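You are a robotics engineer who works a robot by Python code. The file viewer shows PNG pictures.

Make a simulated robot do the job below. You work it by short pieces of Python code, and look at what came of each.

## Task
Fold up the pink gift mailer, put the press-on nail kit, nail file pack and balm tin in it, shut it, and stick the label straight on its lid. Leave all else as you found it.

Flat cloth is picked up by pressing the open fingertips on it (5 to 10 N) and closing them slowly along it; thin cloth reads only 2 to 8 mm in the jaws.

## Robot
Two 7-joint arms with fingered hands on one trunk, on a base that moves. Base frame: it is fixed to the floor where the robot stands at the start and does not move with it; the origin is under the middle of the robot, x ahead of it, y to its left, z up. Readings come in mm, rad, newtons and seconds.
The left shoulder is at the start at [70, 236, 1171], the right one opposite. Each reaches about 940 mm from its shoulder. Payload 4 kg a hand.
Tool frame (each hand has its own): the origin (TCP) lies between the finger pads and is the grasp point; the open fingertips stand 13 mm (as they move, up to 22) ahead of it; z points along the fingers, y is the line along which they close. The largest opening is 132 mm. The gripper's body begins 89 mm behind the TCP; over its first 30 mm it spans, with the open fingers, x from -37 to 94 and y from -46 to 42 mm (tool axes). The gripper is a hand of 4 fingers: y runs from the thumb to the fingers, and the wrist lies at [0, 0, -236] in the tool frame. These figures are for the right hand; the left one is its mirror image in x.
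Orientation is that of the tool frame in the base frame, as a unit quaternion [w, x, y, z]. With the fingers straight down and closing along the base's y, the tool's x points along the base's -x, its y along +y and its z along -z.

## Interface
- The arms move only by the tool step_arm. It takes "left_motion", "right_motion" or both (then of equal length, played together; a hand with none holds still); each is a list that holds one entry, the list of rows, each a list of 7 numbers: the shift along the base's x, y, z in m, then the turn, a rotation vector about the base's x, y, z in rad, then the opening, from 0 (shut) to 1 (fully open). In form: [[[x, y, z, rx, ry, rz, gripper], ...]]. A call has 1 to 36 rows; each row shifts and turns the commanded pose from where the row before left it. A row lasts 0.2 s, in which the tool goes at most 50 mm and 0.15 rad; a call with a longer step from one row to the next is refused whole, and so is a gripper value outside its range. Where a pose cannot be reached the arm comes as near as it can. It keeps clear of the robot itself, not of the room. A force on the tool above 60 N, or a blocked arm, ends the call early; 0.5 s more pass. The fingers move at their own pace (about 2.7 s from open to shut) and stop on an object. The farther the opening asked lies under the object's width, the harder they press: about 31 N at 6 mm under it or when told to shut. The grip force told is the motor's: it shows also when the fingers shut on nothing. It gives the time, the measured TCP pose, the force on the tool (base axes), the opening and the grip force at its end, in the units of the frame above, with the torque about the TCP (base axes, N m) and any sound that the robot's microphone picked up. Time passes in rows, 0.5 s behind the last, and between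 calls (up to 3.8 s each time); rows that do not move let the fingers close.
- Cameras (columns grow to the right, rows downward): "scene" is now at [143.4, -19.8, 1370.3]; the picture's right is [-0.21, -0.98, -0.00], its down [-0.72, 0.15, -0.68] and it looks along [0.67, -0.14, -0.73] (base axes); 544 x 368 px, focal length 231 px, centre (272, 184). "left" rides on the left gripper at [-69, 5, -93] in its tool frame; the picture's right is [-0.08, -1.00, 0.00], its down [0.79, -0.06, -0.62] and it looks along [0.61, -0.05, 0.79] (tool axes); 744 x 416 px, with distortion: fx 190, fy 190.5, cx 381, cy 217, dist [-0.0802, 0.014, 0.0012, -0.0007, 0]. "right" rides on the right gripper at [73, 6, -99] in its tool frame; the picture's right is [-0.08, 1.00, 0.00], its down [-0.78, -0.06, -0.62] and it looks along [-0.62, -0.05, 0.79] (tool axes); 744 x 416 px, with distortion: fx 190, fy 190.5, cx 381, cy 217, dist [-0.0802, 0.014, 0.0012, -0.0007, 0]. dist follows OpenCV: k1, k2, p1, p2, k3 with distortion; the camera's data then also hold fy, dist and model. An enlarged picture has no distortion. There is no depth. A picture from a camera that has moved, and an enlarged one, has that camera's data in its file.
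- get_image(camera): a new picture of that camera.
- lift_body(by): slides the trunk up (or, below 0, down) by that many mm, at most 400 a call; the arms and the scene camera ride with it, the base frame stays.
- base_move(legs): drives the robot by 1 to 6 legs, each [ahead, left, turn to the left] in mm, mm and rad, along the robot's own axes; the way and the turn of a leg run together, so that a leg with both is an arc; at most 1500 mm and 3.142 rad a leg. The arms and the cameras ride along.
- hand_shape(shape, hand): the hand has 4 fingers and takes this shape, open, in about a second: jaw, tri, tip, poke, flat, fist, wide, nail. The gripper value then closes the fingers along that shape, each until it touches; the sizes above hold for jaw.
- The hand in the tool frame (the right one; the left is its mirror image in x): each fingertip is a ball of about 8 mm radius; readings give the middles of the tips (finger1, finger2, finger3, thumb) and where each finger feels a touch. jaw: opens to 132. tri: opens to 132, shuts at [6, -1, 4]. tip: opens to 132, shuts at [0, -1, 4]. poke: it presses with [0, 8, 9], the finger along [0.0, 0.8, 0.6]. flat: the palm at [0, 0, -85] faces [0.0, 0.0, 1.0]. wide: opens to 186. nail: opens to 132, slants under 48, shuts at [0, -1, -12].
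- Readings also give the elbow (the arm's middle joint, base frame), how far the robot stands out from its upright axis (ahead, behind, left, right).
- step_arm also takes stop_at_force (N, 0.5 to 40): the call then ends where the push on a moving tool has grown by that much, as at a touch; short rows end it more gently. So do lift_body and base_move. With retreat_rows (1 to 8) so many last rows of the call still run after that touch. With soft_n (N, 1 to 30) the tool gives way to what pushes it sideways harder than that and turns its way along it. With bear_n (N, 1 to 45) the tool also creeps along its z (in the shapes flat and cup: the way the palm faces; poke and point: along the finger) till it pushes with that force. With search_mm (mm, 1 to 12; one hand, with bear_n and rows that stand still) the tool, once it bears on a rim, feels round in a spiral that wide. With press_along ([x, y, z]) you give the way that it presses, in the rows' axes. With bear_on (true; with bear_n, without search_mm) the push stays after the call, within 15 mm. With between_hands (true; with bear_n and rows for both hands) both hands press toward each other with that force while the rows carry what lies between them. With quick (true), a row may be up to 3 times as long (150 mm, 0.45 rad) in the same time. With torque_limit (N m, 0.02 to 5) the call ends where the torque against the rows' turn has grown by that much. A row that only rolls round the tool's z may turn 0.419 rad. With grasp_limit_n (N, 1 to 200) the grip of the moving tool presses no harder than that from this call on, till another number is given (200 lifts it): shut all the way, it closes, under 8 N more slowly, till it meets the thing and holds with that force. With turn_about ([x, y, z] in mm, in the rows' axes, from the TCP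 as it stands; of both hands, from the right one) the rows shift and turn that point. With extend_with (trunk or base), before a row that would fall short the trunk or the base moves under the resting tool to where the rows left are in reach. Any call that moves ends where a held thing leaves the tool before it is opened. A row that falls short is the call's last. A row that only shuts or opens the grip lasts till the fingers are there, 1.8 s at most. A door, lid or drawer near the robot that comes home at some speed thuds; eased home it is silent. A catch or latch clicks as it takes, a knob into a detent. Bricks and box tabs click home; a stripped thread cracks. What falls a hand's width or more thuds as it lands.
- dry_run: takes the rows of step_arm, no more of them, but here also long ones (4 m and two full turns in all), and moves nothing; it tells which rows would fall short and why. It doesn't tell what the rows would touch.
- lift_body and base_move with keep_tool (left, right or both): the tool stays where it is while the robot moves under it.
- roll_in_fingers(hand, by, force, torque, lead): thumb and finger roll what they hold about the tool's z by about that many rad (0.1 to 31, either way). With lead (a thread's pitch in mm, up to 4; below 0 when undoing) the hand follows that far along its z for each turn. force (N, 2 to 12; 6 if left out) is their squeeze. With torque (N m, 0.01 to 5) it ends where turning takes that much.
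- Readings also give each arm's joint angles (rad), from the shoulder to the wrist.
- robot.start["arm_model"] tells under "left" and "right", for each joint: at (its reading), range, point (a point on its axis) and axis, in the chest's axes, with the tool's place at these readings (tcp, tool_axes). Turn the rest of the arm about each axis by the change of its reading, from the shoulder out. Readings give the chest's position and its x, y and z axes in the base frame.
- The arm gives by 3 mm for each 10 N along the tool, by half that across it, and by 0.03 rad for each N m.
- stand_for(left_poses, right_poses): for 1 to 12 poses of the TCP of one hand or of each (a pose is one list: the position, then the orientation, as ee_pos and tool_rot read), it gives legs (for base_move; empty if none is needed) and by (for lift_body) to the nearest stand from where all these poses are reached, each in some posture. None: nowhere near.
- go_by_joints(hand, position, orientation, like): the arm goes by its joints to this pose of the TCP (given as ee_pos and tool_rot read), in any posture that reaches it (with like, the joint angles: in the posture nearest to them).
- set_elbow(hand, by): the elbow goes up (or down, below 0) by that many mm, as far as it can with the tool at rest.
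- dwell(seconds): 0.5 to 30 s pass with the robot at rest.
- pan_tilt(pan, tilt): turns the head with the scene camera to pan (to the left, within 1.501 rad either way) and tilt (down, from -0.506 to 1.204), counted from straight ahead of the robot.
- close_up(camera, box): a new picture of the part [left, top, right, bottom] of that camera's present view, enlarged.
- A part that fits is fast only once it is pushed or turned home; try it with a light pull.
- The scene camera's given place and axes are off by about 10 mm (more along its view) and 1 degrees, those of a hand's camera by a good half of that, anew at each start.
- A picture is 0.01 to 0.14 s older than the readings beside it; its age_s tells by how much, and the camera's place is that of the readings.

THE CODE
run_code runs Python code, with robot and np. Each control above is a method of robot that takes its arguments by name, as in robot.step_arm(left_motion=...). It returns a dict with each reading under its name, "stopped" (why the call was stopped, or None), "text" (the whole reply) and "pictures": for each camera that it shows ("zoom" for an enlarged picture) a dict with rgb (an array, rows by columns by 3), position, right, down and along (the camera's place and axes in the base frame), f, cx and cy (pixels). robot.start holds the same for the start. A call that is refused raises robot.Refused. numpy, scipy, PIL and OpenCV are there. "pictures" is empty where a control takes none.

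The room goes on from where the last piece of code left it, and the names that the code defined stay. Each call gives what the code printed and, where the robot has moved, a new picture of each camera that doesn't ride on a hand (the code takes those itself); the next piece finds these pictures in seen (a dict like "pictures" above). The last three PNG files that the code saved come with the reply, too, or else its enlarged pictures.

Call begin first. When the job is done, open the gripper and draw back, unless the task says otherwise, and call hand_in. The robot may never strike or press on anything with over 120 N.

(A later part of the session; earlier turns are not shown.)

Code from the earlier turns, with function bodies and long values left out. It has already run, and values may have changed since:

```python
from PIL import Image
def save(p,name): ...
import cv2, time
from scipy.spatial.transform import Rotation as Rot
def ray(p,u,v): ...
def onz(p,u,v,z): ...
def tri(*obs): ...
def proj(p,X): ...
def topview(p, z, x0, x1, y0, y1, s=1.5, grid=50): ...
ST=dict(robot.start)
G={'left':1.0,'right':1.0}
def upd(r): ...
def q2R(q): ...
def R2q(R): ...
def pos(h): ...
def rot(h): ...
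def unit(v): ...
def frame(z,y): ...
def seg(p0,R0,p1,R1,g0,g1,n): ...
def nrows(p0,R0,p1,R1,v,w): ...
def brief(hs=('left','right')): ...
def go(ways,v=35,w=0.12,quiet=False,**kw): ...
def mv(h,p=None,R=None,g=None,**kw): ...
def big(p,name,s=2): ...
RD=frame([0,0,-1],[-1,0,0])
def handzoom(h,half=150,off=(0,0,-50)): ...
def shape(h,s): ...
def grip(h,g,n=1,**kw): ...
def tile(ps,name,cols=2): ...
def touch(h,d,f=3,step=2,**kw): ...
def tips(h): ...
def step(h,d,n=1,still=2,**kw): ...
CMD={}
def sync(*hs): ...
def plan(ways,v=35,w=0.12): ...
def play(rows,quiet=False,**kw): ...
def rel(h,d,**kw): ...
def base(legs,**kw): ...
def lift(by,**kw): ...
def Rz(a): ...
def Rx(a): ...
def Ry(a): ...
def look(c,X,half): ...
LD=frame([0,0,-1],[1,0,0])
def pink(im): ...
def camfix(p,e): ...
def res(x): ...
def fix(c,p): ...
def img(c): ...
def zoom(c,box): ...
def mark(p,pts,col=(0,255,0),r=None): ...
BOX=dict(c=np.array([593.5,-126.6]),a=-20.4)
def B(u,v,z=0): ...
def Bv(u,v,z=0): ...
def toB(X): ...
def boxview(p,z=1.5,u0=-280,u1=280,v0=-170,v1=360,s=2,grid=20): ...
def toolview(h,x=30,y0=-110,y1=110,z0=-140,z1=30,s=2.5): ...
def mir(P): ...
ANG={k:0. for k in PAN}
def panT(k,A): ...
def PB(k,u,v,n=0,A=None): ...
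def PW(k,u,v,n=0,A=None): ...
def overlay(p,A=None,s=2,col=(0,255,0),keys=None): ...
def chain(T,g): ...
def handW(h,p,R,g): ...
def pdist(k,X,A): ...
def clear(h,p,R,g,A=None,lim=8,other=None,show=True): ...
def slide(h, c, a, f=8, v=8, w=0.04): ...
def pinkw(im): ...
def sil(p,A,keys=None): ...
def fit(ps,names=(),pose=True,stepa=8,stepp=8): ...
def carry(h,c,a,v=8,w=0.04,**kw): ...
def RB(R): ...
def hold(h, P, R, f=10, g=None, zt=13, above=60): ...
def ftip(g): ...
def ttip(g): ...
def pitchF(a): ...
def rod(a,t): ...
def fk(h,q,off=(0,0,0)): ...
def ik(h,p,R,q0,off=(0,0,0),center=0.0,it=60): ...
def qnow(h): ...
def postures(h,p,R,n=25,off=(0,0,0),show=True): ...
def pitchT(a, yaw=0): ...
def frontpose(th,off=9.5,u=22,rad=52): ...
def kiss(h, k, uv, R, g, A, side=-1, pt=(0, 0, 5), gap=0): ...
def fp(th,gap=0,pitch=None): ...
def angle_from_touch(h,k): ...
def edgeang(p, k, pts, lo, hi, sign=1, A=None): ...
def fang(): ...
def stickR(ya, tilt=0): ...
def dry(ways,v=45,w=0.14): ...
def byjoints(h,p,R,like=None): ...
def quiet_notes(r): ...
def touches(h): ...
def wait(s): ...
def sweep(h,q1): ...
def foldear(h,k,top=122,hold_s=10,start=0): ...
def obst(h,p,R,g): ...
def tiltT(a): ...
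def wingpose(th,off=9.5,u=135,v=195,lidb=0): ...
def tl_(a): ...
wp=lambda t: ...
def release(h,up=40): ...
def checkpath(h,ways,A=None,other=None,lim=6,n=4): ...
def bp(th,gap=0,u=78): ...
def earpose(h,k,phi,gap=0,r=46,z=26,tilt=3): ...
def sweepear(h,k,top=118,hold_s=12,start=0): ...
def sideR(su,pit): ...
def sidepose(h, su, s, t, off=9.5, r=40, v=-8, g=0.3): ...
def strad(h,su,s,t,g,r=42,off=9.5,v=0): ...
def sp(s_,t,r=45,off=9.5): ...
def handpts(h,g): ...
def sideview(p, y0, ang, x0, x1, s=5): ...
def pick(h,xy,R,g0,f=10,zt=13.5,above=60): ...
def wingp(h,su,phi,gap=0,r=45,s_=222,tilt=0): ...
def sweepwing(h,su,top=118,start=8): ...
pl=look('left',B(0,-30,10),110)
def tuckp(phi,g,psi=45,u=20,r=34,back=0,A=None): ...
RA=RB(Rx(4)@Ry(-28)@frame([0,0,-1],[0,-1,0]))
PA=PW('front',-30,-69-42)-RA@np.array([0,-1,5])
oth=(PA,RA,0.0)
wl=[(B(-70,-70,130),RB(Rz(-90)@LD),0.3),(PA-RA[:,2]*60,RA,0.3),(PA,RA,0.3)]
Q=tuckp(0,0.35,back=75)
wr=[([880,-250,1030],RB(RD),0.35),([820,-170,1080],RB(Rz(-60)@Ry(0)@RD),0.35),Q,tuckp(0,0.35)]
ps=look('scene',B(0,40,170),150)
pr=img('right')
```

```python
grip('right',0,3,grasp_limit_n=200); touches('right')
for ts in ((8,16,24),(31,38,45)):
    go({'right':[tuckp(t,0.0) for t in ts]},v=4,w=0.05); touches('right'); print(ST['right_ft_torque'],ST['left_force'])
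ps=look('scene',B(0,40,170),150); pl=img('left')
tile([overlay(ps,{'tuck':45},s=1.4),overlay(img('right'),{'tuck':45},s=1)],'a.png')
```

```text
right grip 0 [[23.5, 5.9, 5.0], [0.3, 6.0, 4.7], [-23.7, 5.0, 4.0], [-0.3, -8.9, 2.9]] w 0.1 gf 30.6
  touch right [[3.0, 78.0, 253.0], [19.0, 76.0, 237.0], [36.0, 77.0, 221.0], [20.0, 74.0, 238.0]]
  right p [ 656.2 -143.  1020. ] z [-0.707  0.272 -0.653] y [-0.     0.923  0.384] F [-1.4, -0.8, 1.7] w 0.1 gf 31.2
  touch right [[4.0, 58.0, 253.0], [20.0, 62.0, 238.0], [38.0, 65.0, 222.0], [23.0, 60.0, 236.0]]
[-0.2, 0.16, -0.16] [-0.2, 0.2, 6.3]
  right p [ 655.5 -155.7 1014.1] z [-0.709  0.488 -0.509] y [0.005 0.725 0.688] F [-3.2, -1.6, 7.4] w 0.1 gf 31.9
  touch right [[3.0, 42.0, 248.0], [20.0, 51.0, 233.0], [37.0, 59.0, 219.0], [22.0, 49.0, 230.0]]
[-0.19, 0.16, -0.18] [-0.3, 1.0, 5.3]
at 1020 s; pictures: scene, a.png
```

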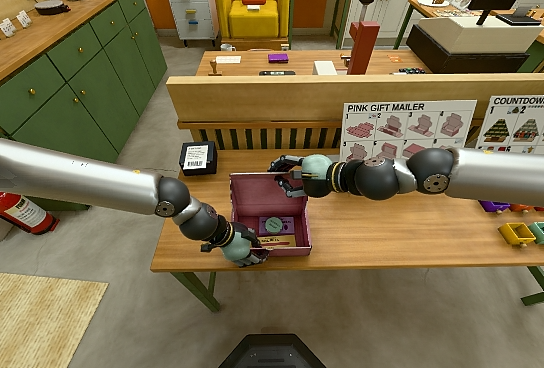

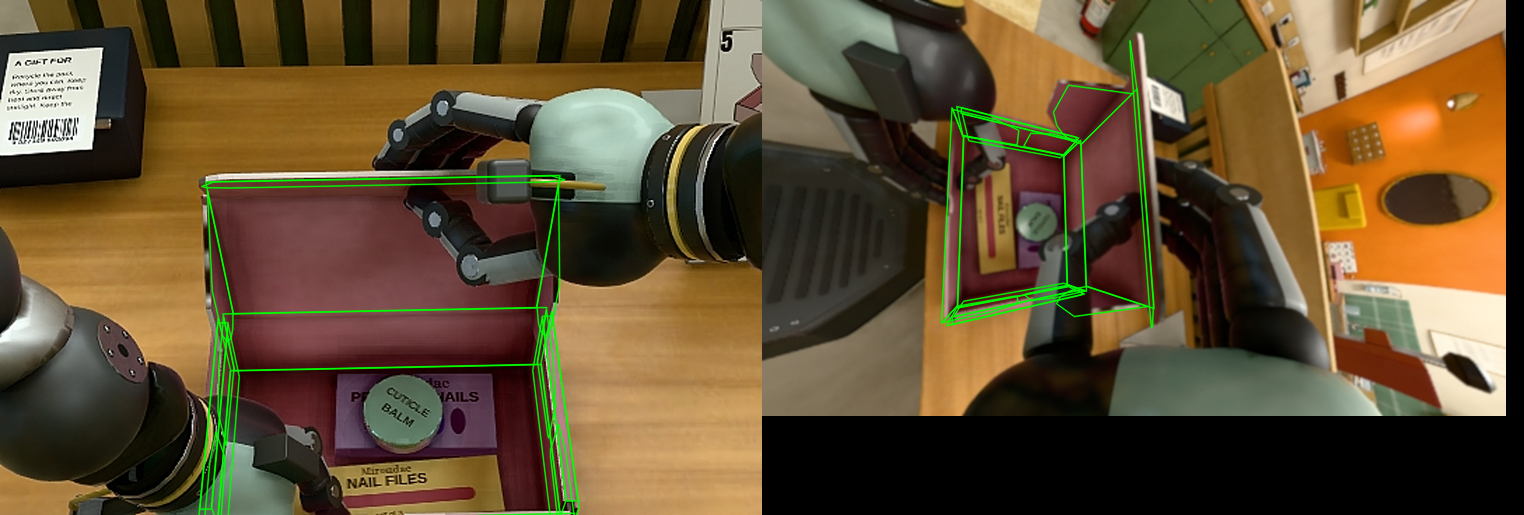

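```python
for ts in ((53,61,69),(77,84,91)):
    go({'right':[tuckp(t,0.0) for t in ts]},v=4,w=0.06); touches('right'); print(ST['right_ft_torque'],ST['left_force'])
a=overlay(img('right'),{'tuck':88},s=1)
wait(5)
go({'right':[tuckp(t,0.0) for t in (80,70,62)]},v=4,w=0.06,quiet=True)
grip('right',0.35,3)
go({'right':[tuckp(62,0.35,back=90)]},v=12,quiet=True)
ANG['tuck']=60
ps=look('scene',B(0,40,170),150); pr=img('right'); fit([ps,pr],['lid','tuck'])
tile([overlay(ps,s=1.4),overlay(pr,s=1),a],'a.png')
```

```text
right p [ 655.3 -165.7 1000.8] z [-0.711  0.654 -0.26 ] y [0.009 0.378 0.926] F [-0.2, -2.5, 6.4] w 0.5 gf 31.2
  touch right [[3.0, 28.0, 227.0], [21.0, 41.0, 220.0], [37.0, 56.0, 212.0], [21.0, 40.0, 219.0]]
[-0.08, 0.12, -0.11] [0.2, -0.4, 6.2]
  right p [ 655.6 -167.   987.2] z [-0.704  0.71   0.008] y [ 0.009 -0.003  1.   ] F [-2.5, -1.2, 6.4] w 0.4 gf 30.8
  touch right [[4.0, 24.0, 209.0], [20.0, 41.0, 208.0], [36.0, 56.0, 207.0], [21.0, 39.0, 205.0]]
[0.01, 0.13, -0.02] [0.6, -1.3, 5.7]
right grip 0.35 [[23.1, 31.8, 4.4], [0.0, 31.8, 4.1], [-23.1, 29.9, 4.5], [0.1, -33.2, 2.8]] w 46.6 gf 0.0
fit [ 630.212 -198.147] 0.27 {'lid': 6.7, 'tuck': 54.2}
at 1036 s; pictures: scene, a.png
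```

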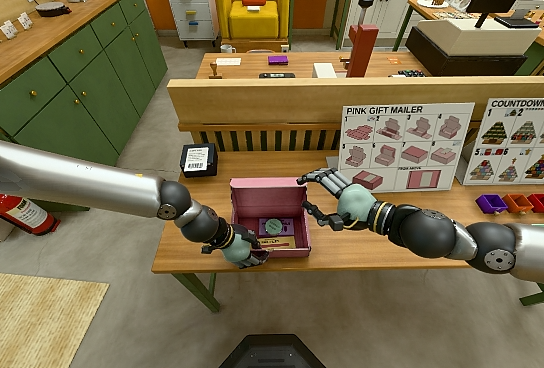

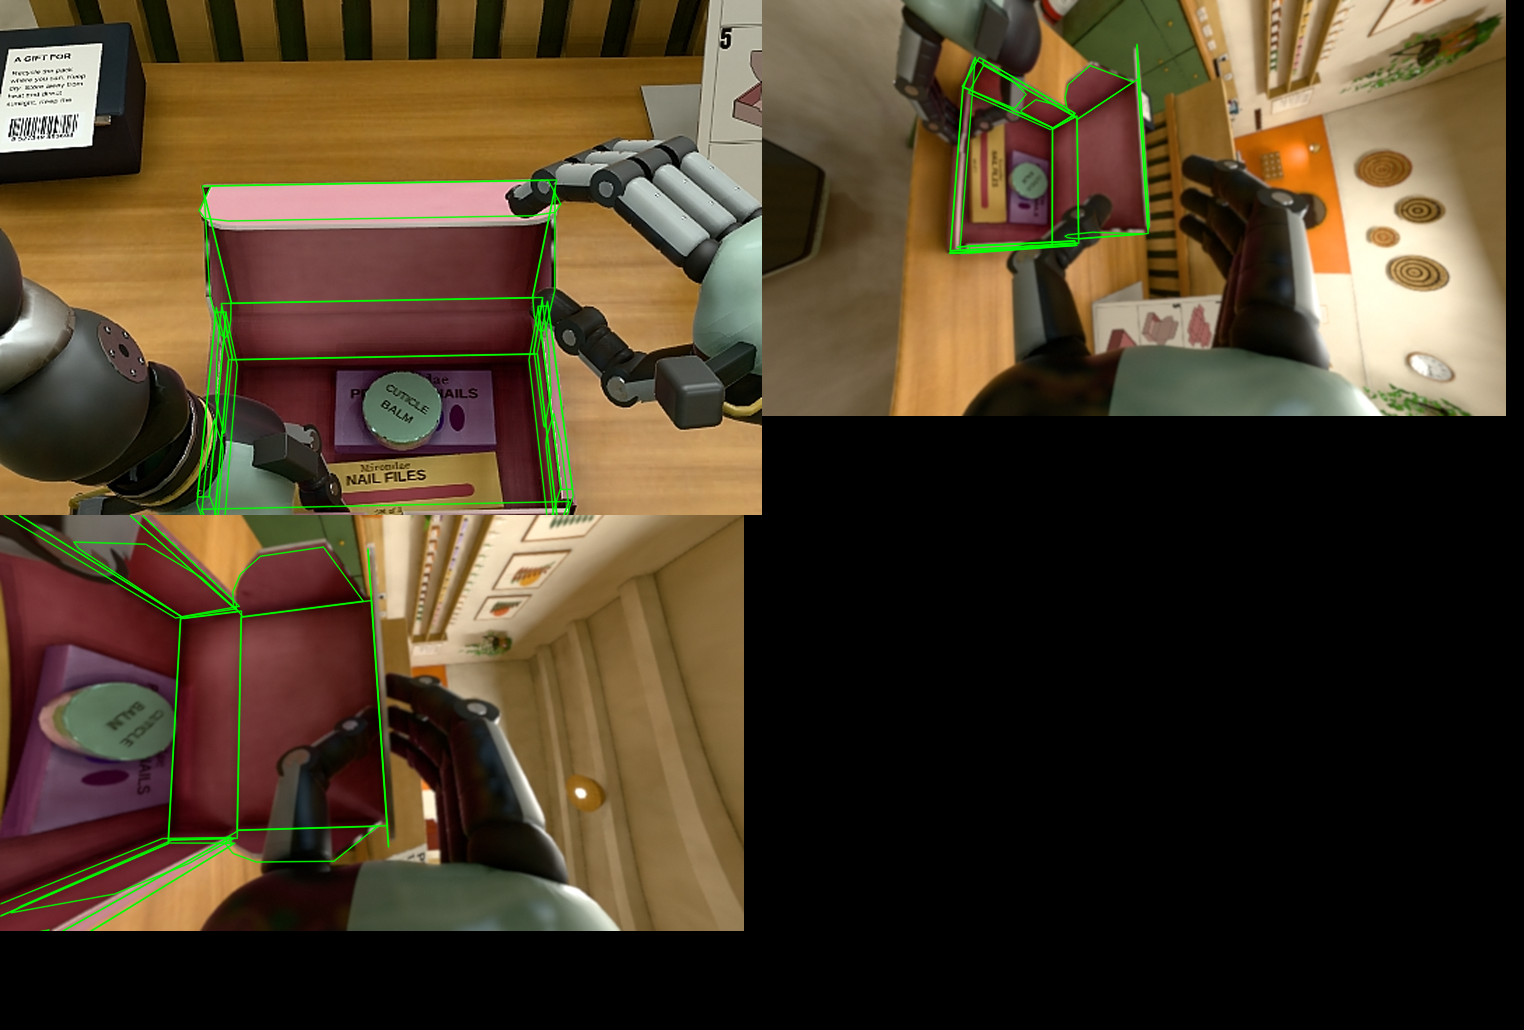

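```python
BOX.update(c=np.array([632.,-204.5]),a=0.3); ANG.update(lid=3,tuck=61)
mv('right',[930,-260,1020],pitchT(50,70),0.4,quiet=True)
step('left',[0,0,2.5],n=2,still=3); sync('left')
pb=toB(CMD['left'][0]); Rb=Rz(BOX['a']).T@CMD['left'][1]; old=dict(BOX); ws=[]
for t in (1/3,2/3,1):
    BOX.update(c=old['c']*(1-t)+np.array([610,-170.])*t,a=90*t); ws.append((B(*pb),Rz(BOX['a'])@Rb))
BOX.update(old)
if dry({'left':ws}):
    carry('left',[625,-175],15,v=5,w=0.04,quiet=True); carry('left',[610,-170],90,v=5,w=0.05)
    grip('left',0.3,3); go({'left':[(CMD['left'][0]-CMD['left'][1][:,2]*70,None)]},v=15,quiet=True)
    ps=look('scene',B(0,0,110),190); tile([overlay(ps,s=1.6)],'a.png',1)
```

```text
left p [ 598.2 -279.5  827.8] z [ 0.468  0.059 -0.882] y [ 0.002 -0.998 -0.065] F [-2.4, -0.6, 3.0] w 1.3 gf 30.7
dry: 12 ['every row is in reach']
  left p [ 686.3 -205.1  826.1] z [-0.061  0.463 -0.884] y [ 0.997 -0.01  -0.074] F [-0.5, 0.3, 0.3] w 0.7 gf 31.2
left grip 0.3 [[-23.1, 27.7, 5.2], [0.8, 27.2, 4.7], [22.7, 27.1, 5.6], [-1.0, -30.0, 2.2]] w 39.9 gf 0.1
at 1051 s; pictures: scene, a.png
```

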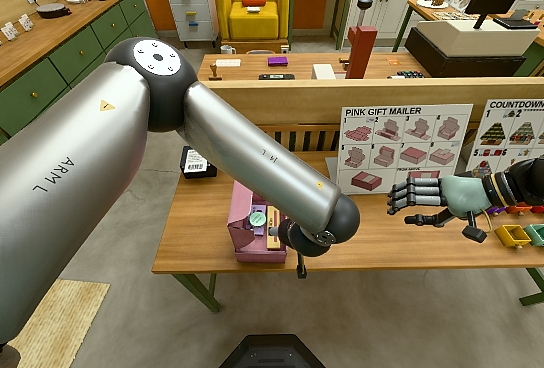

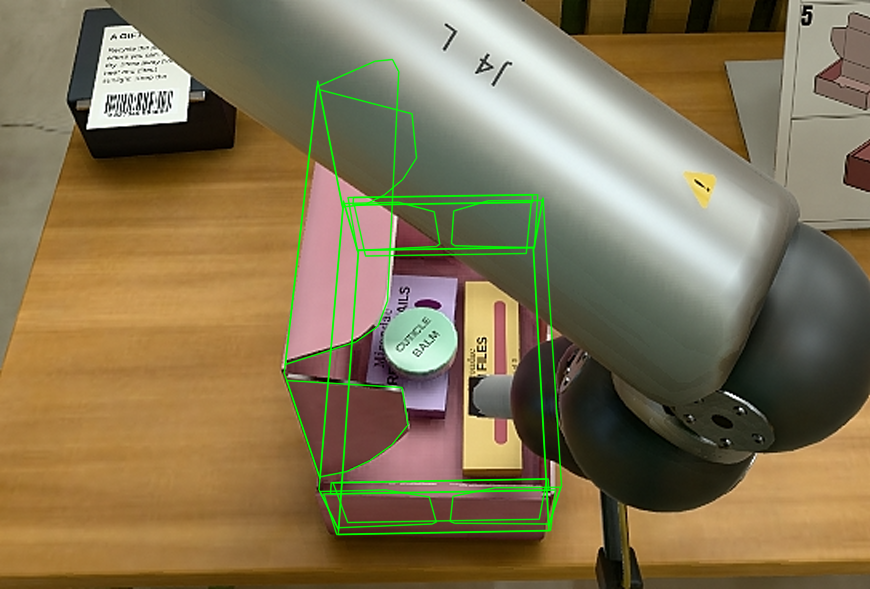

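```python
RAb=frame([np.cos(np.radians(30)),0,-np.sin(np.radians(30))],[0,0,1])
wl=[([690,-360,915],None,0.1),([560,-365,915],Rx(15)@LD,0.03),([420,-350,900],Rx(10)@LD,0.03),([430,-200,870],RAb,0.03)]
o=checkpath('left',wl,lim=15)
if dry({'left':wl}) and not o:
    go({'left':wl}); grip('left',0.03,2)
    ps=look('scene',B(0,0,110),190); pl=img('left'); pr=img('right'); fit([ps,pl],['lid','tuck'])
    tile([overlay(ps,s=1.4),overlay(pl,s=1),overlay(pr,s=1)],'a.png')
```

```text
path left {}
dry: 18 ['left hand would fall short: row 3 (row 3: joint 2, 5 at its end (1 is at the shoulder); short by 18.0 mm and 0.0 rad; another posture of the arm reaches the last pose; with extend_with the robot looks for a place from which the rows are in reach)']
at 1051 s; pictures: scene
```

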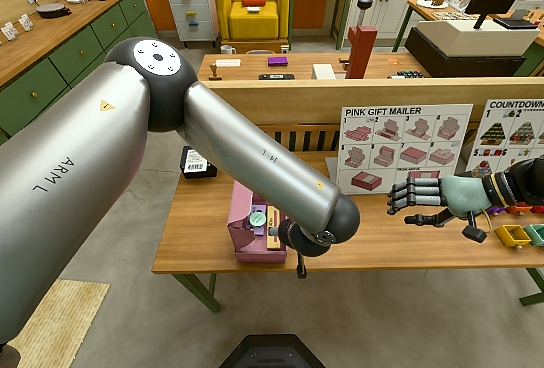

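```python
base([[-80,0,0]])
wl=[([680,-345,915],Rx(15)@LD,0.1),([560,-352,915],Rx(15)@LD,0.03),([420,-340,900],Rx(10)@LD,0.03),([430,-200,870],RAb,0.03)]
o=checkpath('left',wl,lim=15)
if dry({'left':wl}) and not o:
    go({'left':wl}); grip('left',0.03,2); upd(robot.pan_tilt(pan=0,tilt=0.8))
    ps=look('scene',B(0,0,110),190); pl=img('left'); pr=img('right'); fit([ps,pl],['lid','tuck'])
    tile([overlay(ps,s=1.4),overlay(pl,s=1),overlay(pr,s=1)],'a.png')
```

```text
base [629.3, -757.2, 1.571] None
  path left {}
dry: 17 ['every row is in reach']
  left p [ 428.4 -199.7  870.1] z [ 0.868 -0.003 -0.497] y [0.497 0.003 0.868] F [-0.2, -0.5, -0.5] w 3.6 gf 0.1
left grip 0.03 [[-23.1, 10.4, 5.0], [1.0, 9.0, 4.3], [23.4, 9.4, 5.3], [-0.5, -11.0, 4.7]] w 3.6 gf 0.0
fit [ 610.614 -169.91 ] 87.64 {'lid': 4.2, 'tuck': 60.4}
at 1059 s; pictures: scene, a.png
```

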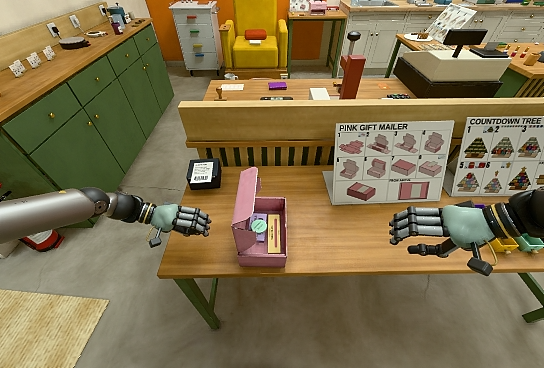

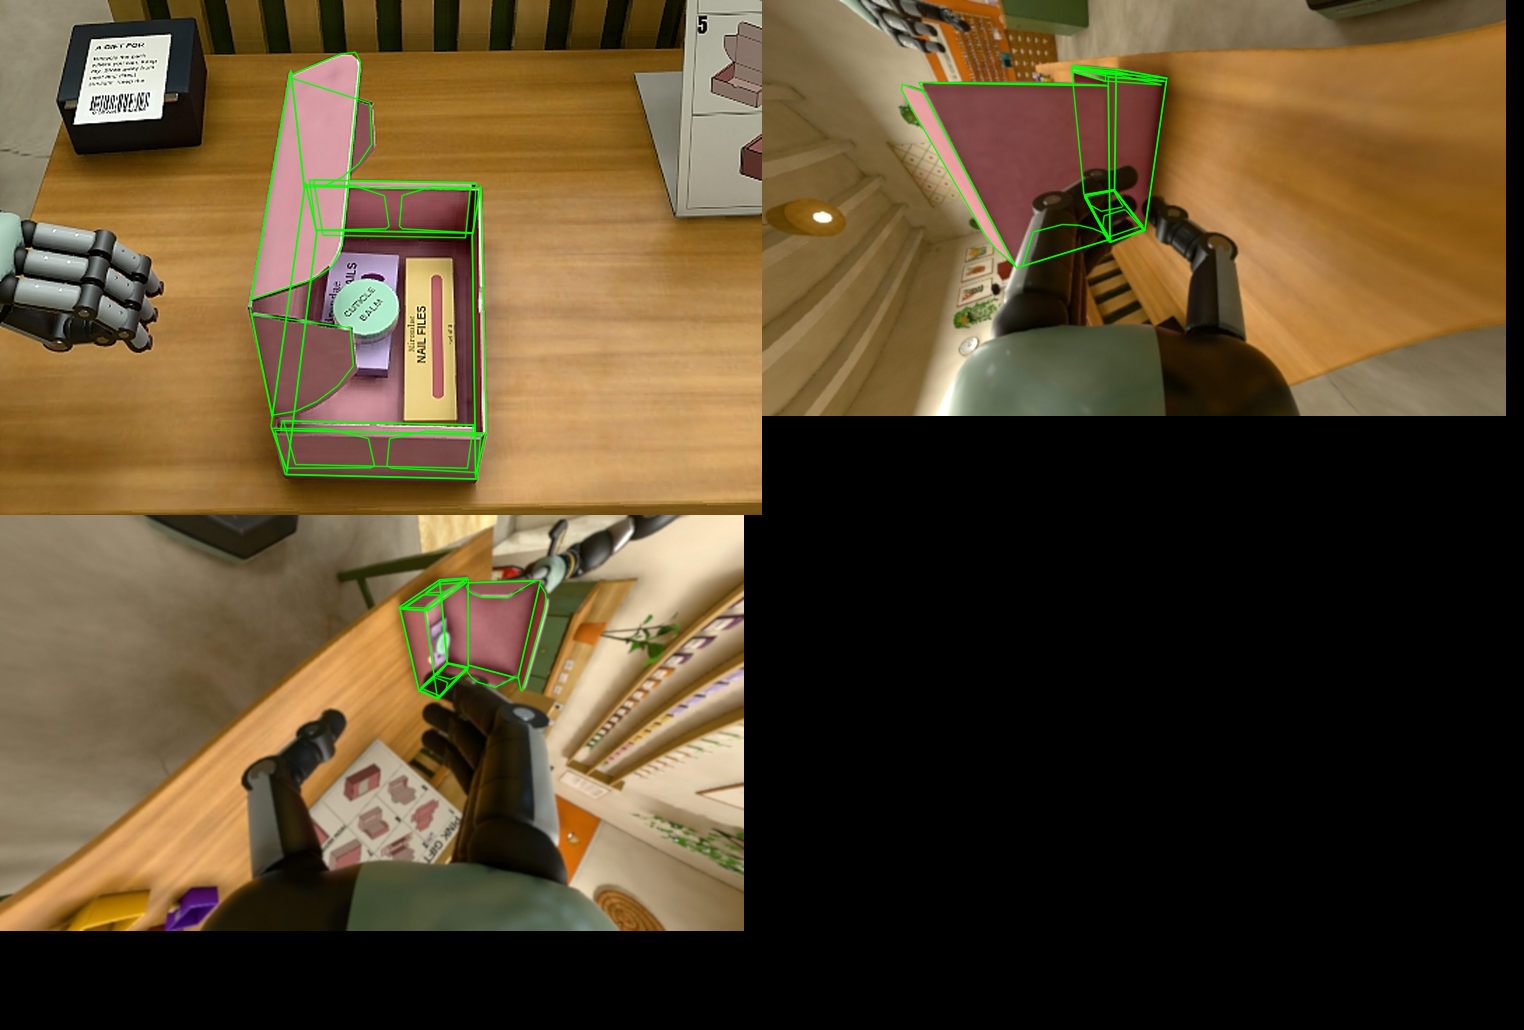

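```python
RAb=RB(frame([0,-np.cos(np.radians(30)),-np.sin(np.radians(30))],[0,0,1]))
PAb=kiss('left','back',(0,69+47),RAb,0.03,{})
print(clear('left',*PAb,show=False),toB(PAb[0]))
def closep(al,phi,off=10,r=35,g=0.4,pit=None):
    A={'lid':180-al-ANG['back'],'tuck':phi}
    R=pitchT(np.interp(al,[27,88],[76,65]) if pit is None else pit,0); T=PW('tuck',0,271+r,-off,A)
    return (T-R@ttip(g),R,g),A
seq=[(89,61),(78,67),(65,73),(52,79),(46,90),(40,100),(33,100),(27,100),(22,99)]
for al,phi in seq:
    Q,A=closep(al,phi); print(al,phi,'tip',PB('tuck',0,333,0,A).round()[1:],obst('right',*Q)['board'],clear('right',*Q,A,other=PAb,lim=15,show=False))
Q=closep(89,61,off=30)[0]
wr=[(Q[0]+[130,-20,40],Q[1],0.4),(Q[0]+[30,0,25],Q[1],0.4),Q]
checkpath('right',wr); dry({'right':wr+[closep(*s_)[0] for s_ in seq]})
wl=[(PAb[0]+Bv(0,40,10),RAb,0.03),(PAb[0]+Bv(0,8,0),RAb,0.03)]; dry({'left':wl+[PAb]})
```

```text
{'back': ('f2_tip', 0), 'lid': ('f3_d', 1)} [ 0.    90.716 49.524]
89 61 tip [ 16. 232.] 338 {'tuck': ('th_tip', 1)}
78 67 tip [-16. 212.] 313 {'tuck': ('th_tip', 1)}
65 73 tip [-45. 182.] 286 {'tuck': ('th_tip', 1)}
52 79 tip [-65. 146.] 261 {'tuck': ('th_tip', 1)}
46 90 tip [-65. 122.] 250 {'tuck': ('th_tip', 1)}
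40 100 tip [-60. 101.] 242 {'lid': ('f2_tip', 12), 'tuck': ('th_tip', 1)}
33 100 tip [-63.  85.] 233 {'lid': ('f3_tip', 5), 'tuck': ('th_tip', 1)}
27 100 tip [-64.  70.] 226 {'lid': ('f3_tip', -1), 'tuck': ('th_tip', 1)}
22 99 tip [-65.  59.] 219 {'front': ('th_tip', 10), 'lid': ('f1_tip', -6), 'tuck': ('th_tip', 1)}
  path right {}
dry: 21 ['every row is in reach']
dry: 4 ['every row is in reach']
at 1059 s; pictures: scene
```

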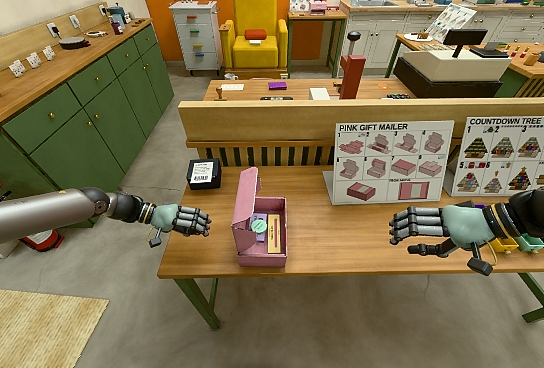

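```python
def closep(al,phi,off=10,r=35,g=0.4):
    A={'lid':180-al-ANG['back'],'tuck':phi}
    R=pitchT(np.interp(al,[0,27,88],[49,76,65]),0); T=PW('tuck',0,271+r,-off,A)
    return (T-R@ttip(g),R,g),A
go({'left':wl},v=15,quiet=True); rel('left',wl[-1][0]-pos('left'),quiet=True); rel('left',Bv(0,-7.5,0),v=3,quiet=True); touches('left')
go({'right':wr},v=25,quiet=True); rel('right',Q[0]-pos('right'),quiet=True); dR=CMD['right'][0]-Q[0]; print(dR)
def cp(al,phi,**k):
    Q,A=closep(al,phi,**k); return (Q[0]+dR,Q[1],Q[2])
for ts in (((89,61),(83,64),(78,67)),((71,70),(65,73)),((58,76),(52,79))):
    go({'right':[cp(*t) for t in ts]},v=6,w=0.06); touches('right')
touches('left')
A=closep(52,79)[1]
tile([overlay(look('scene',B(0,0,90),140),A,s=1.4),overlay(img('right'),A,s=1)],'a.png')
```

```text
touch left None
[ 1.476 -1.015  0.267]
  right p [ 567.  -169.2 1013.8] z [-0.395  0.017 -0.919] y [-0.918  0.033  0.395] F [0.4, 0.6, 2.5] w 52.8 gf 0.0
  touch right [None, None, None, [-3.0, 12.0, 204.0]]
  right p [ 599.7 -171.1  992.3] z [-0.349  0.013 -0.937] y [-0.936  0.032  0.349] F [-0.8, 0.6, 2.8] w 52.6 gf 0.2
  touch right [None, None, None, [-2.0, -21.0, 186.0]]
  right p [ 625.3 -172.   962.8] z [-0.313  0.017 -0.95 ] y [-0.949  0.035  0.313] F [0.4, -0.9, 2.6] w 52.8 gf 0.0
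  touch right [None, None, None, [-3.0, -49.0, 158.0]]
  touch left None
at 1075 s; pictures: scene, a.png
```

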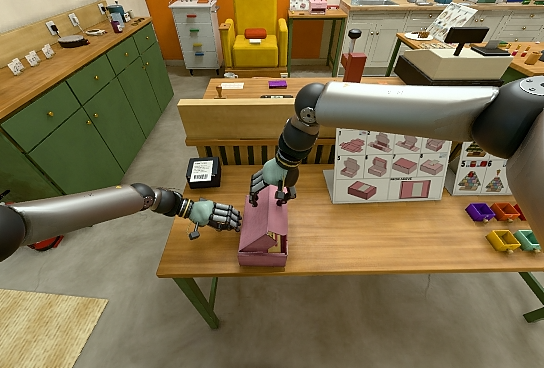

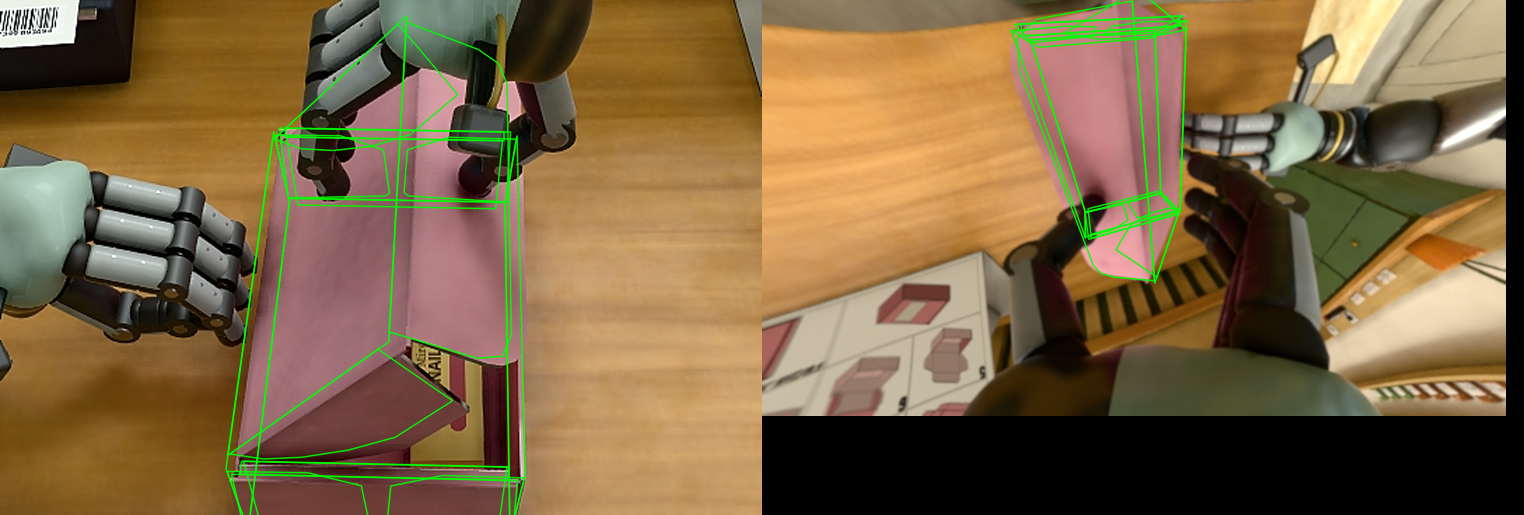

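```python
go({'right':[cp(*t) for t in ((47,88),(42,98),(37,101),(31,101))]},v=5,w=0.06); touches('right'); touches('left')
p1=look('scene',B(-60,-40,80),90)
go({'right':[cp(*t) for t in ((27,100),(21,98))]},v=4,w=0.06); touches('right'); touches('left')
p2=look('scene',B(-60,-40,80),90)
tile([overlay(p1,closep(31,101)[1],s=1.3,keys=['lid','tuck','front']),overlay(p2,closep(21,98)[1],s=1.3,keys=['lid','tuck','front']),img('right')],'a.png')
```

```text
right p [ 642.5 -171.3  902.3] z [-0.248  0.012 -0.969] y [-0.968  0.04   0.248] F [4.1, 0.3, 2.9] w 53.1 gf 0.0
  touch right [None, None, None, [-0.0, -61.0, 106.0]]
  touch left [[-20.0, 77.0, 55.0], None, [25.0, 77.0, 55.0], None]
  right p [ 650.6 -172.1  882.2] z [-0.337  0.018 -0.941] y [-0.941  0.038  0.337] F [3.6, -0.5, 1.6] w 51.8 gf 0.0
  touch right [None, None, None, [-0.0, -65.0, 85.0]]
  touch left [[-20.0, 78.0, 55.0], [2.0, 77.0, 54.0], [25.0, 77.0, 55.0], None]
at 1080 s; pictures: scene, a.png
```

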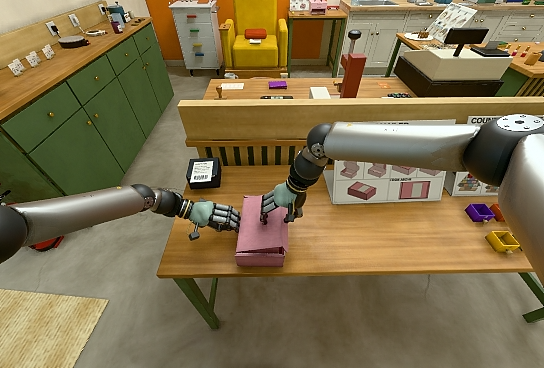

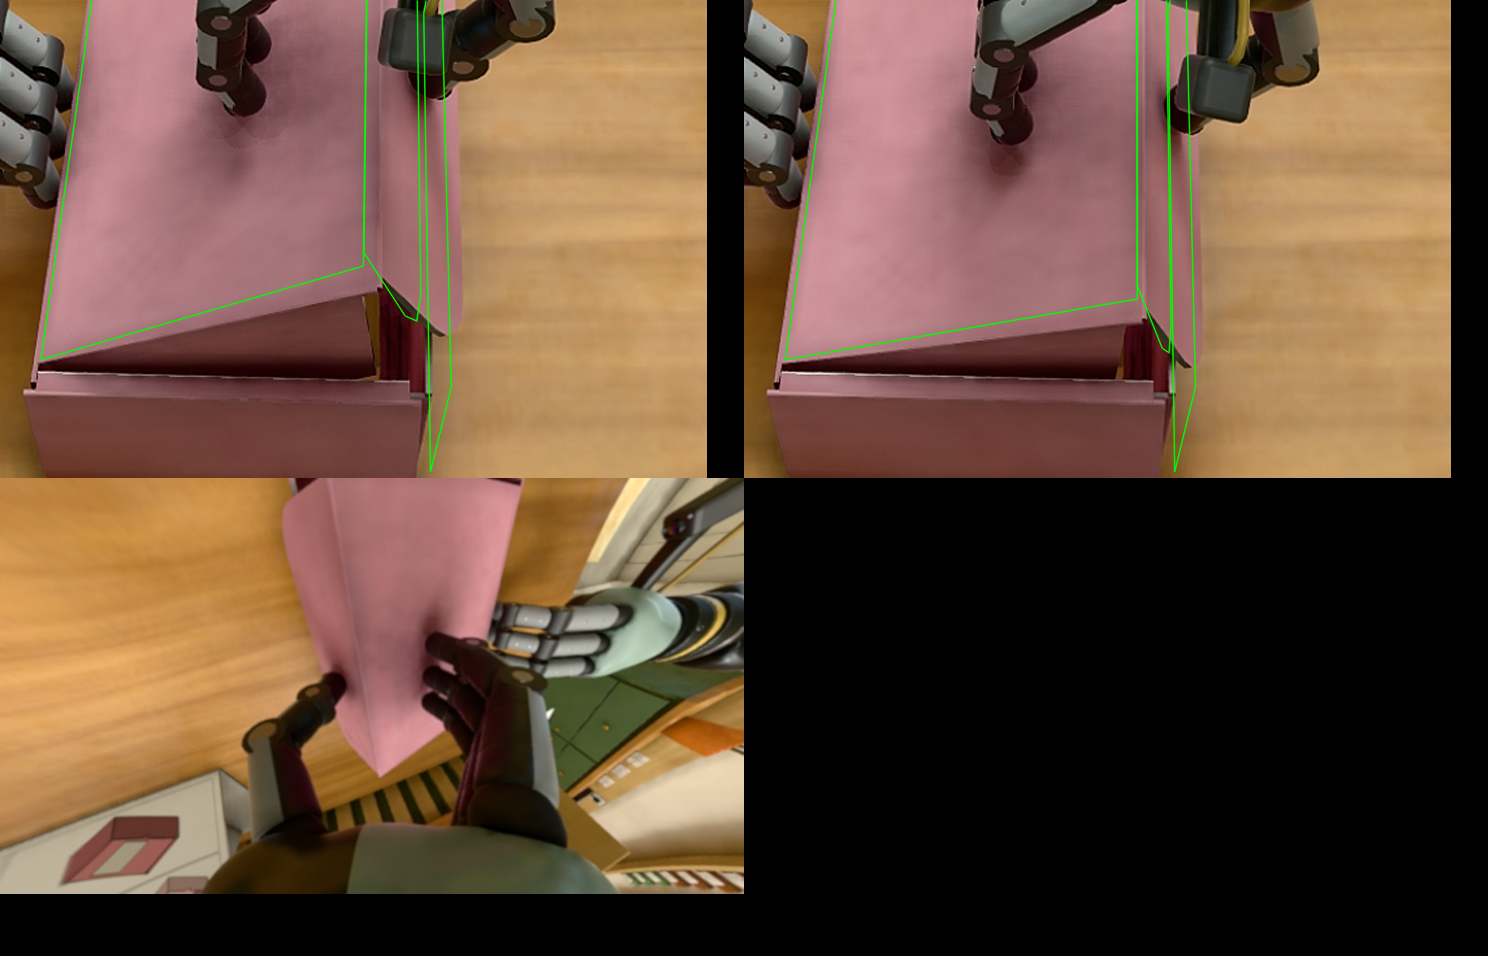

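```python
def onu(p,px,py,u):
    o,d=ray(p,px,py); ob=toB(o); db=d@Rz(BOX['a']); return ob+db*(u-ob[0])/db[0]
for nm,(x,y,u) in dict(hinge=(783-744,362,-103),crease=(1143-744,322,-103),flapcorner=(1190-744,366,-93),fronttop=(1172-744,393,-110),backtop=(778-744,385,-110),botfront=(1160-744,476,-113)).items(): print(nm,onu(p2,x/1.3,y/1.3,u).round(1))
go({'right':[cp(*t) for t in ((27,100),(32,101),(38,101))]},v=4,w=0.06); touches('right')
p1=look('scene',B(-60,-20,80),100); big(p1,'a.png',2)
```

```text
hinge [-103.    73.9   66.8]
crease [-103.   -54.5  101. ]
flapcorner [-93.  -73.1  51.3]
fronttop [-110.   -65.8   63.5]
backtop [-110.    75.2   63. ]
botfront [-113.   -63.5    2.9]
  right p [ 637.9 -171.3  918.8] z [-0.262  0.013 -0.965] y [-0.964  0.043  0.262] F [4.2, -1.1, 2.7] w 52.0 gf 0.0
  touch right [None, None, None, [0.0, -55.0, 122.0]]
at 1082 s; pictures: scene, a.png
```

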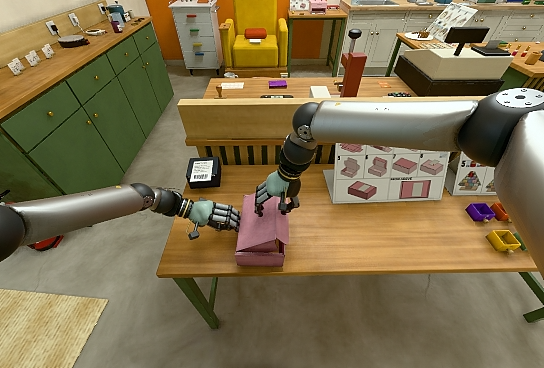

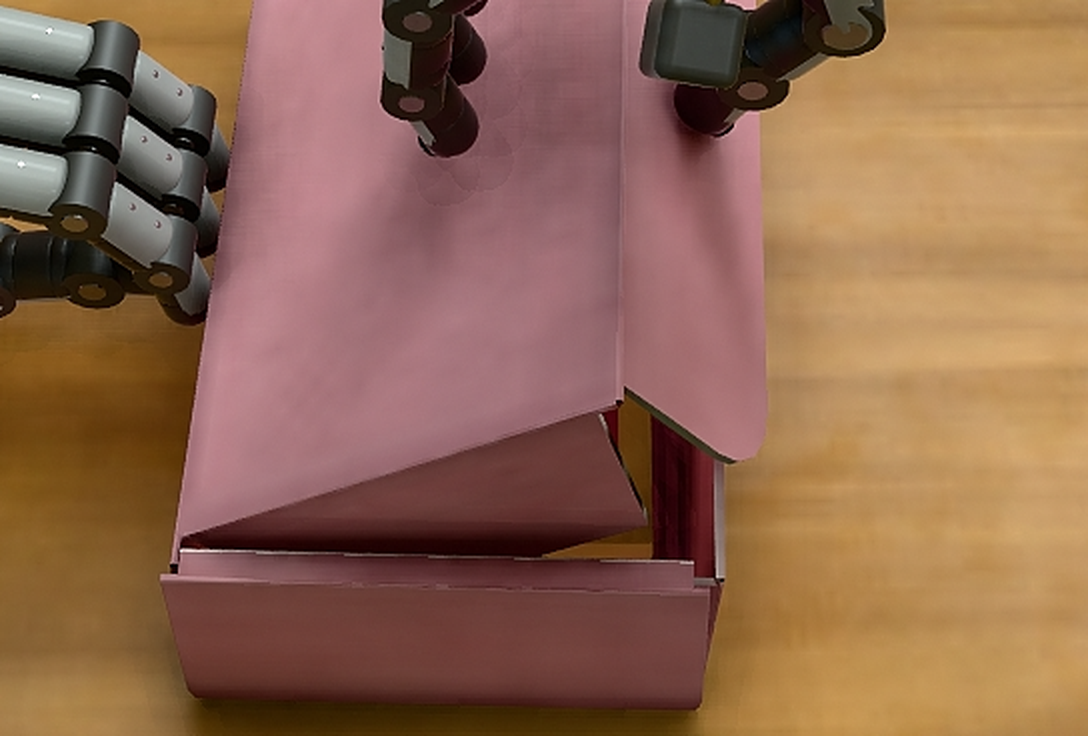

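```python
print(onu(p1,310,201,-103).round(),onu(p1,372,230,-86).round(),onu(p1,360,290,-110).round())
go({'right':[(CMD['right'][0]+Bv(0,9,1),None)]},v=3); touches('right'); touches('left')
p1=look('scene',B(-60,-20,80),100); tile([cv2.resize(p1['rgb'],None,fx=2,fy=2,interpolation=cv2.INTER_CUBIC)],'a.png',1)
```

```text
[-103.  -39.  138.] [-86. -72.  82.] [-110.  -66.   63.]
  right p [ 630.  -171.1  919.7] z [-0.266  0.014 -0.964] y [-0.963  0.039  0.266] F [6.1, -1.4, 2.9] w 53.0 gf 0.1
  touch right [None, None, None, [-0.0, -47.0, 124.0]]
  touch left [[-21.0, 78.0, 56.0], [2.0, 79.0, 56.0], [25.0, 79.0, 56.0], None]
at 1084 s; pictures: scene, a.png
```

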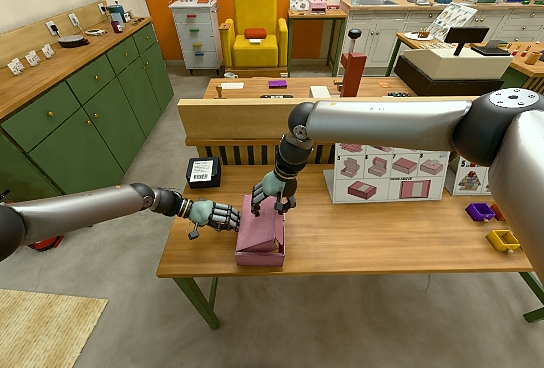

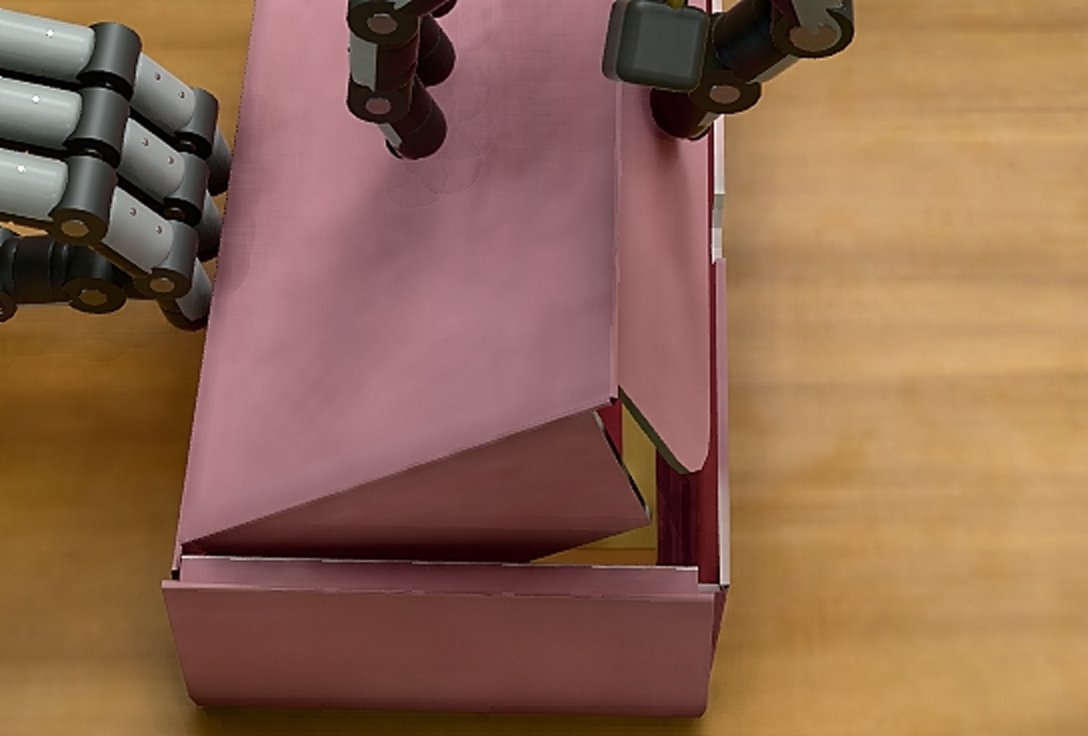

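```python
Hh=B(0,75,67); p0,R0=CMD['right']; p0=p0+Bv(0,1.5,0)
def swing(d): 
    Rr=Rot.from_rotvec(Bv(1,0,0)*np.radians(d)).as_matrix(); return (Hh+Rr@(p0-Hh),Rr@R0)
print(toB(swing(16)[0]),toB(p0))
go({'right':[swing(d) for d in (0,5,10,16)]},v=5,w=0.05); touches('right')
p1=look('scene',B(-60,-20,80),100); tile([cv2.resize(p1['rgb'],None,fx=2,fy=2,interpolation=cv2.INTER_CUBIC)],'a.png',1); print(toB(tips('right')).round().tolist())
```

```text
[ -0.953 -31.257 111.453] [ -0.953 -14.888 139.019]
  right p [ 645.  -172.1  892.1] z [-0.521  0.023 -0.853] y [-0.853  0.033  0.522] F [5.0, -0.6, 1.8] w 51.8 gf 0.1
  touch right [None, None, None, [-1.0, -54.0, 90.0]]
[[-24.0, -2.0, 125.0], [-0.0, -3.0, 125.0], [22.0, -3.0, 126.0], [-0.0, -63.0, 92.0]]
at 1086 s; pictures: scene, a.png
```

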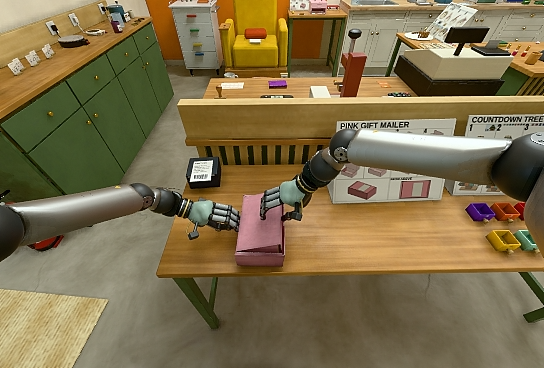

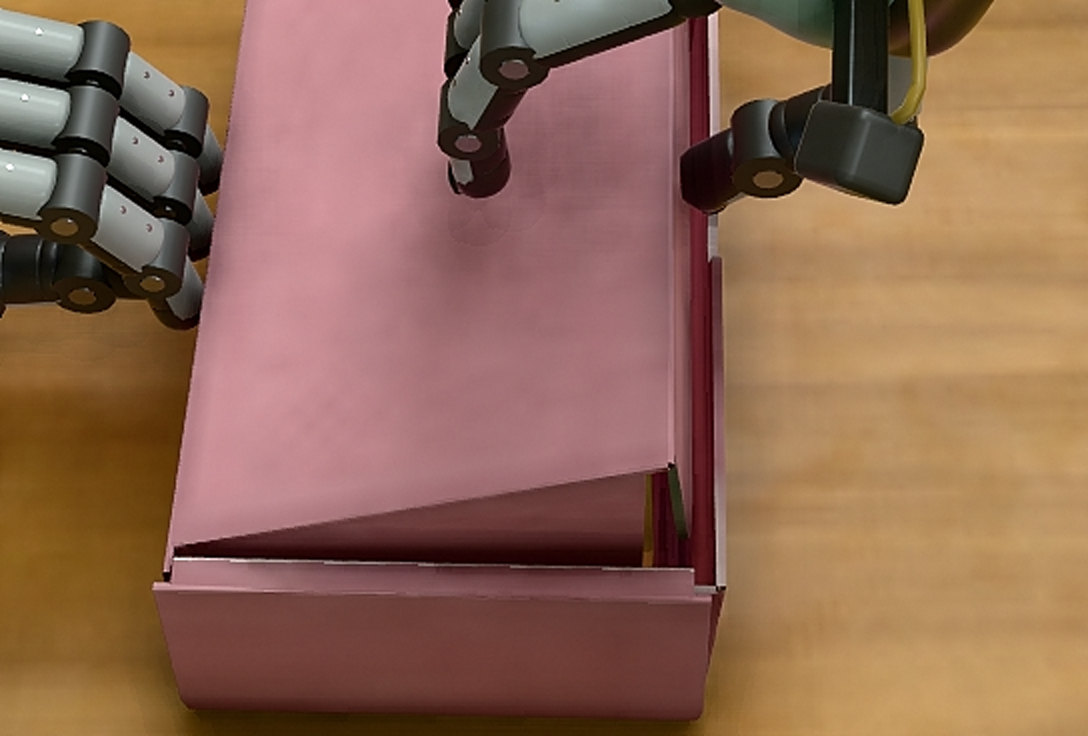

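```python
Rc=pitchT(80,0)
def fpz(v,z): return (B(0,v,z)-Rc@ftip(0.4)+dR,Rc)
go({'right':[(B(0,-5,110)-pitchT(74,0)@ftip(0.4)+dR,pitchT(74,0)),fpz(-22,102)]},v=5,w=0.08); touches('right')
go({'right':[fpz(-24,88)]},v=4); touches('right')
r=touch('right',[0,0,-14],5); touches('right')
p1=look('scene',B(-60,-20,70),100); tile([cv2.resize(p1['rgb'],None,fx=2,fy=2,interpolation=cv2.INTER_CUBIC)],'a.png',1); print(toB(tips('right')).round().tolist())
```

```text
right p [ 667.8 -172.3  881.7] z [-0.175  0.009 -0.985] y [-0.984  0.036  0.175] F [-1.9, 0.1, 1.6] w 52.8 gf 0.1
  touch right [[-24.0, -20.0, 93.0], [-1.0, -19.0, 94.0], [22.0, -19.0, 94.0], None]
  right p [ 670.6 -172.6  867.9] z [-0.176  0.008 -0.984] y [-0.984  0.038  0.176] F [1.2, 1.0, 1.2] w 52.6 gf 0.0
  touch right [None, [-1.0, -23.0, 79.0], [22.0, -23.0, 79.0], None]
  ! stopped in row 7 (right hand): the force on the tool changed by as much as was asked; the commanded pose now lies on the row's line, as far along as the tool got
  STOPPED
  right p [ 670.6 -172.9  857.7] z [-0.176  0.007 -0.984] y [-0.984  0.035  0.176] F [0.5, -0.1, 1.1] w 52.6 gf 0.1
  touch right [None, None, [21.0, -23.0, 69.0], None]
[[-24.0, -24.0, 79.0], [-0.0, -25.0, 79.0], [23.0, -26.0, 79.0], [-0.0, -93.0, 68.0]]
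at 1092 s; pictures: scene, a.png
```

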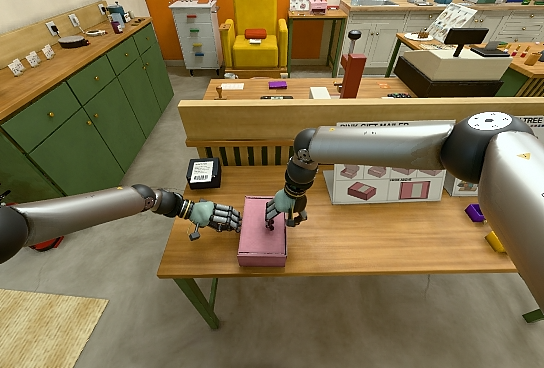

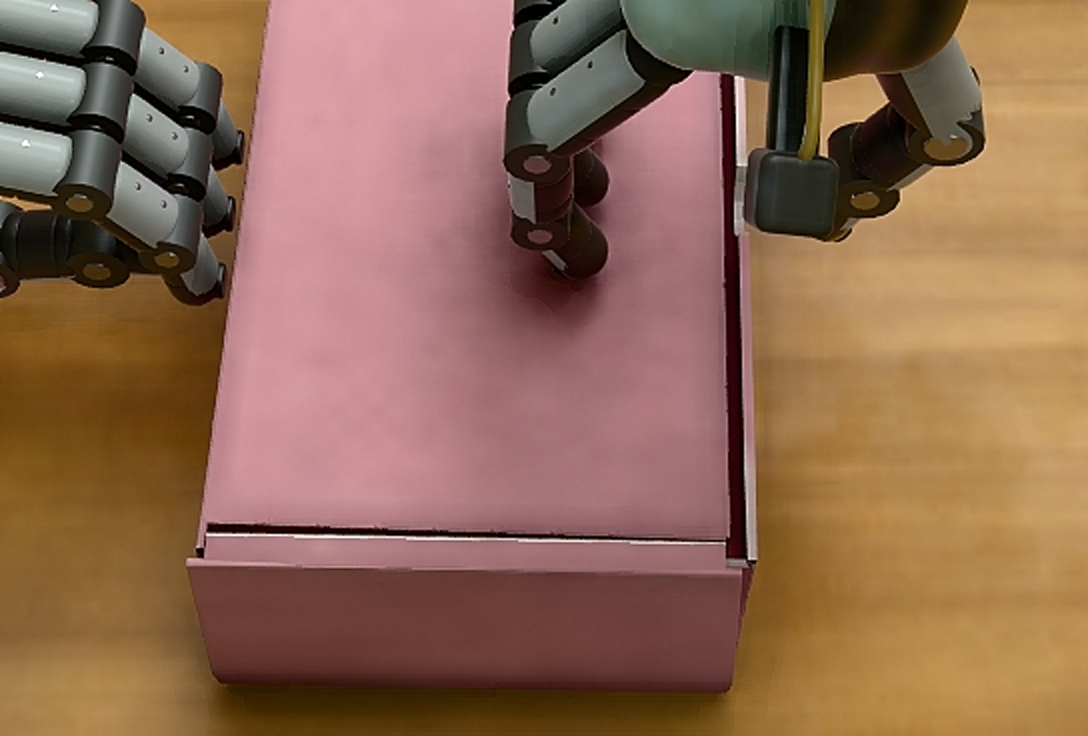

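```python
play({'right':[[0,0,0,0,0,0,G['right']]]*5},bear_n=5,bear_on=True,press_along=[0,0,-1]); touches('right')
wait(25); touches('right'); brief(['right'])
sync('right'); rel('right',[0,0,50],v=5,quiet=True); rel('right',[170,-40,40],quiet=True)
rel('left',[-70,0,10],quiet=True); wait(5); sync()
p1=look('scene',B(0,0,60),130); pl=look('left',B(-60,0,60),90); pr=look('right',B(0,-30,60),120)
tile([cv2.resize(p1['rgb'],None,fx=1.35,fy=1.35,interpolation=cv2.INTER_CUBIC),pl,pr],'a.png')
```

```text
right p [ 670.8 -173.2  857.2] z [-0.18   0.009 -0.984] y [-0.983  0.036  0.18 ] F [0.6, 1.3, 5.9] w 52.8 gf 0.1
  touch right [[-25.0, -24.0, 70.0], [-1.0, -23.0, 69.0], None, None]
  touch right [[-24.0, -23.0, 70.0], [-1.0, -24.0, 70.0], None, None]
  right p [ 670.9 -173.2  857.3] z [-0.18   0.006 -0.984] y [-0.983  0.036  0.18 ] F [1.0, 1.2, 5.7] w 52.4 gf 0.2
  off target right [ 0.5  0.3 -4.3] 0.012
  off target right [-0.8  0.  -4.5] 0.01
at 1129 s; pictures: scene, a.png
```

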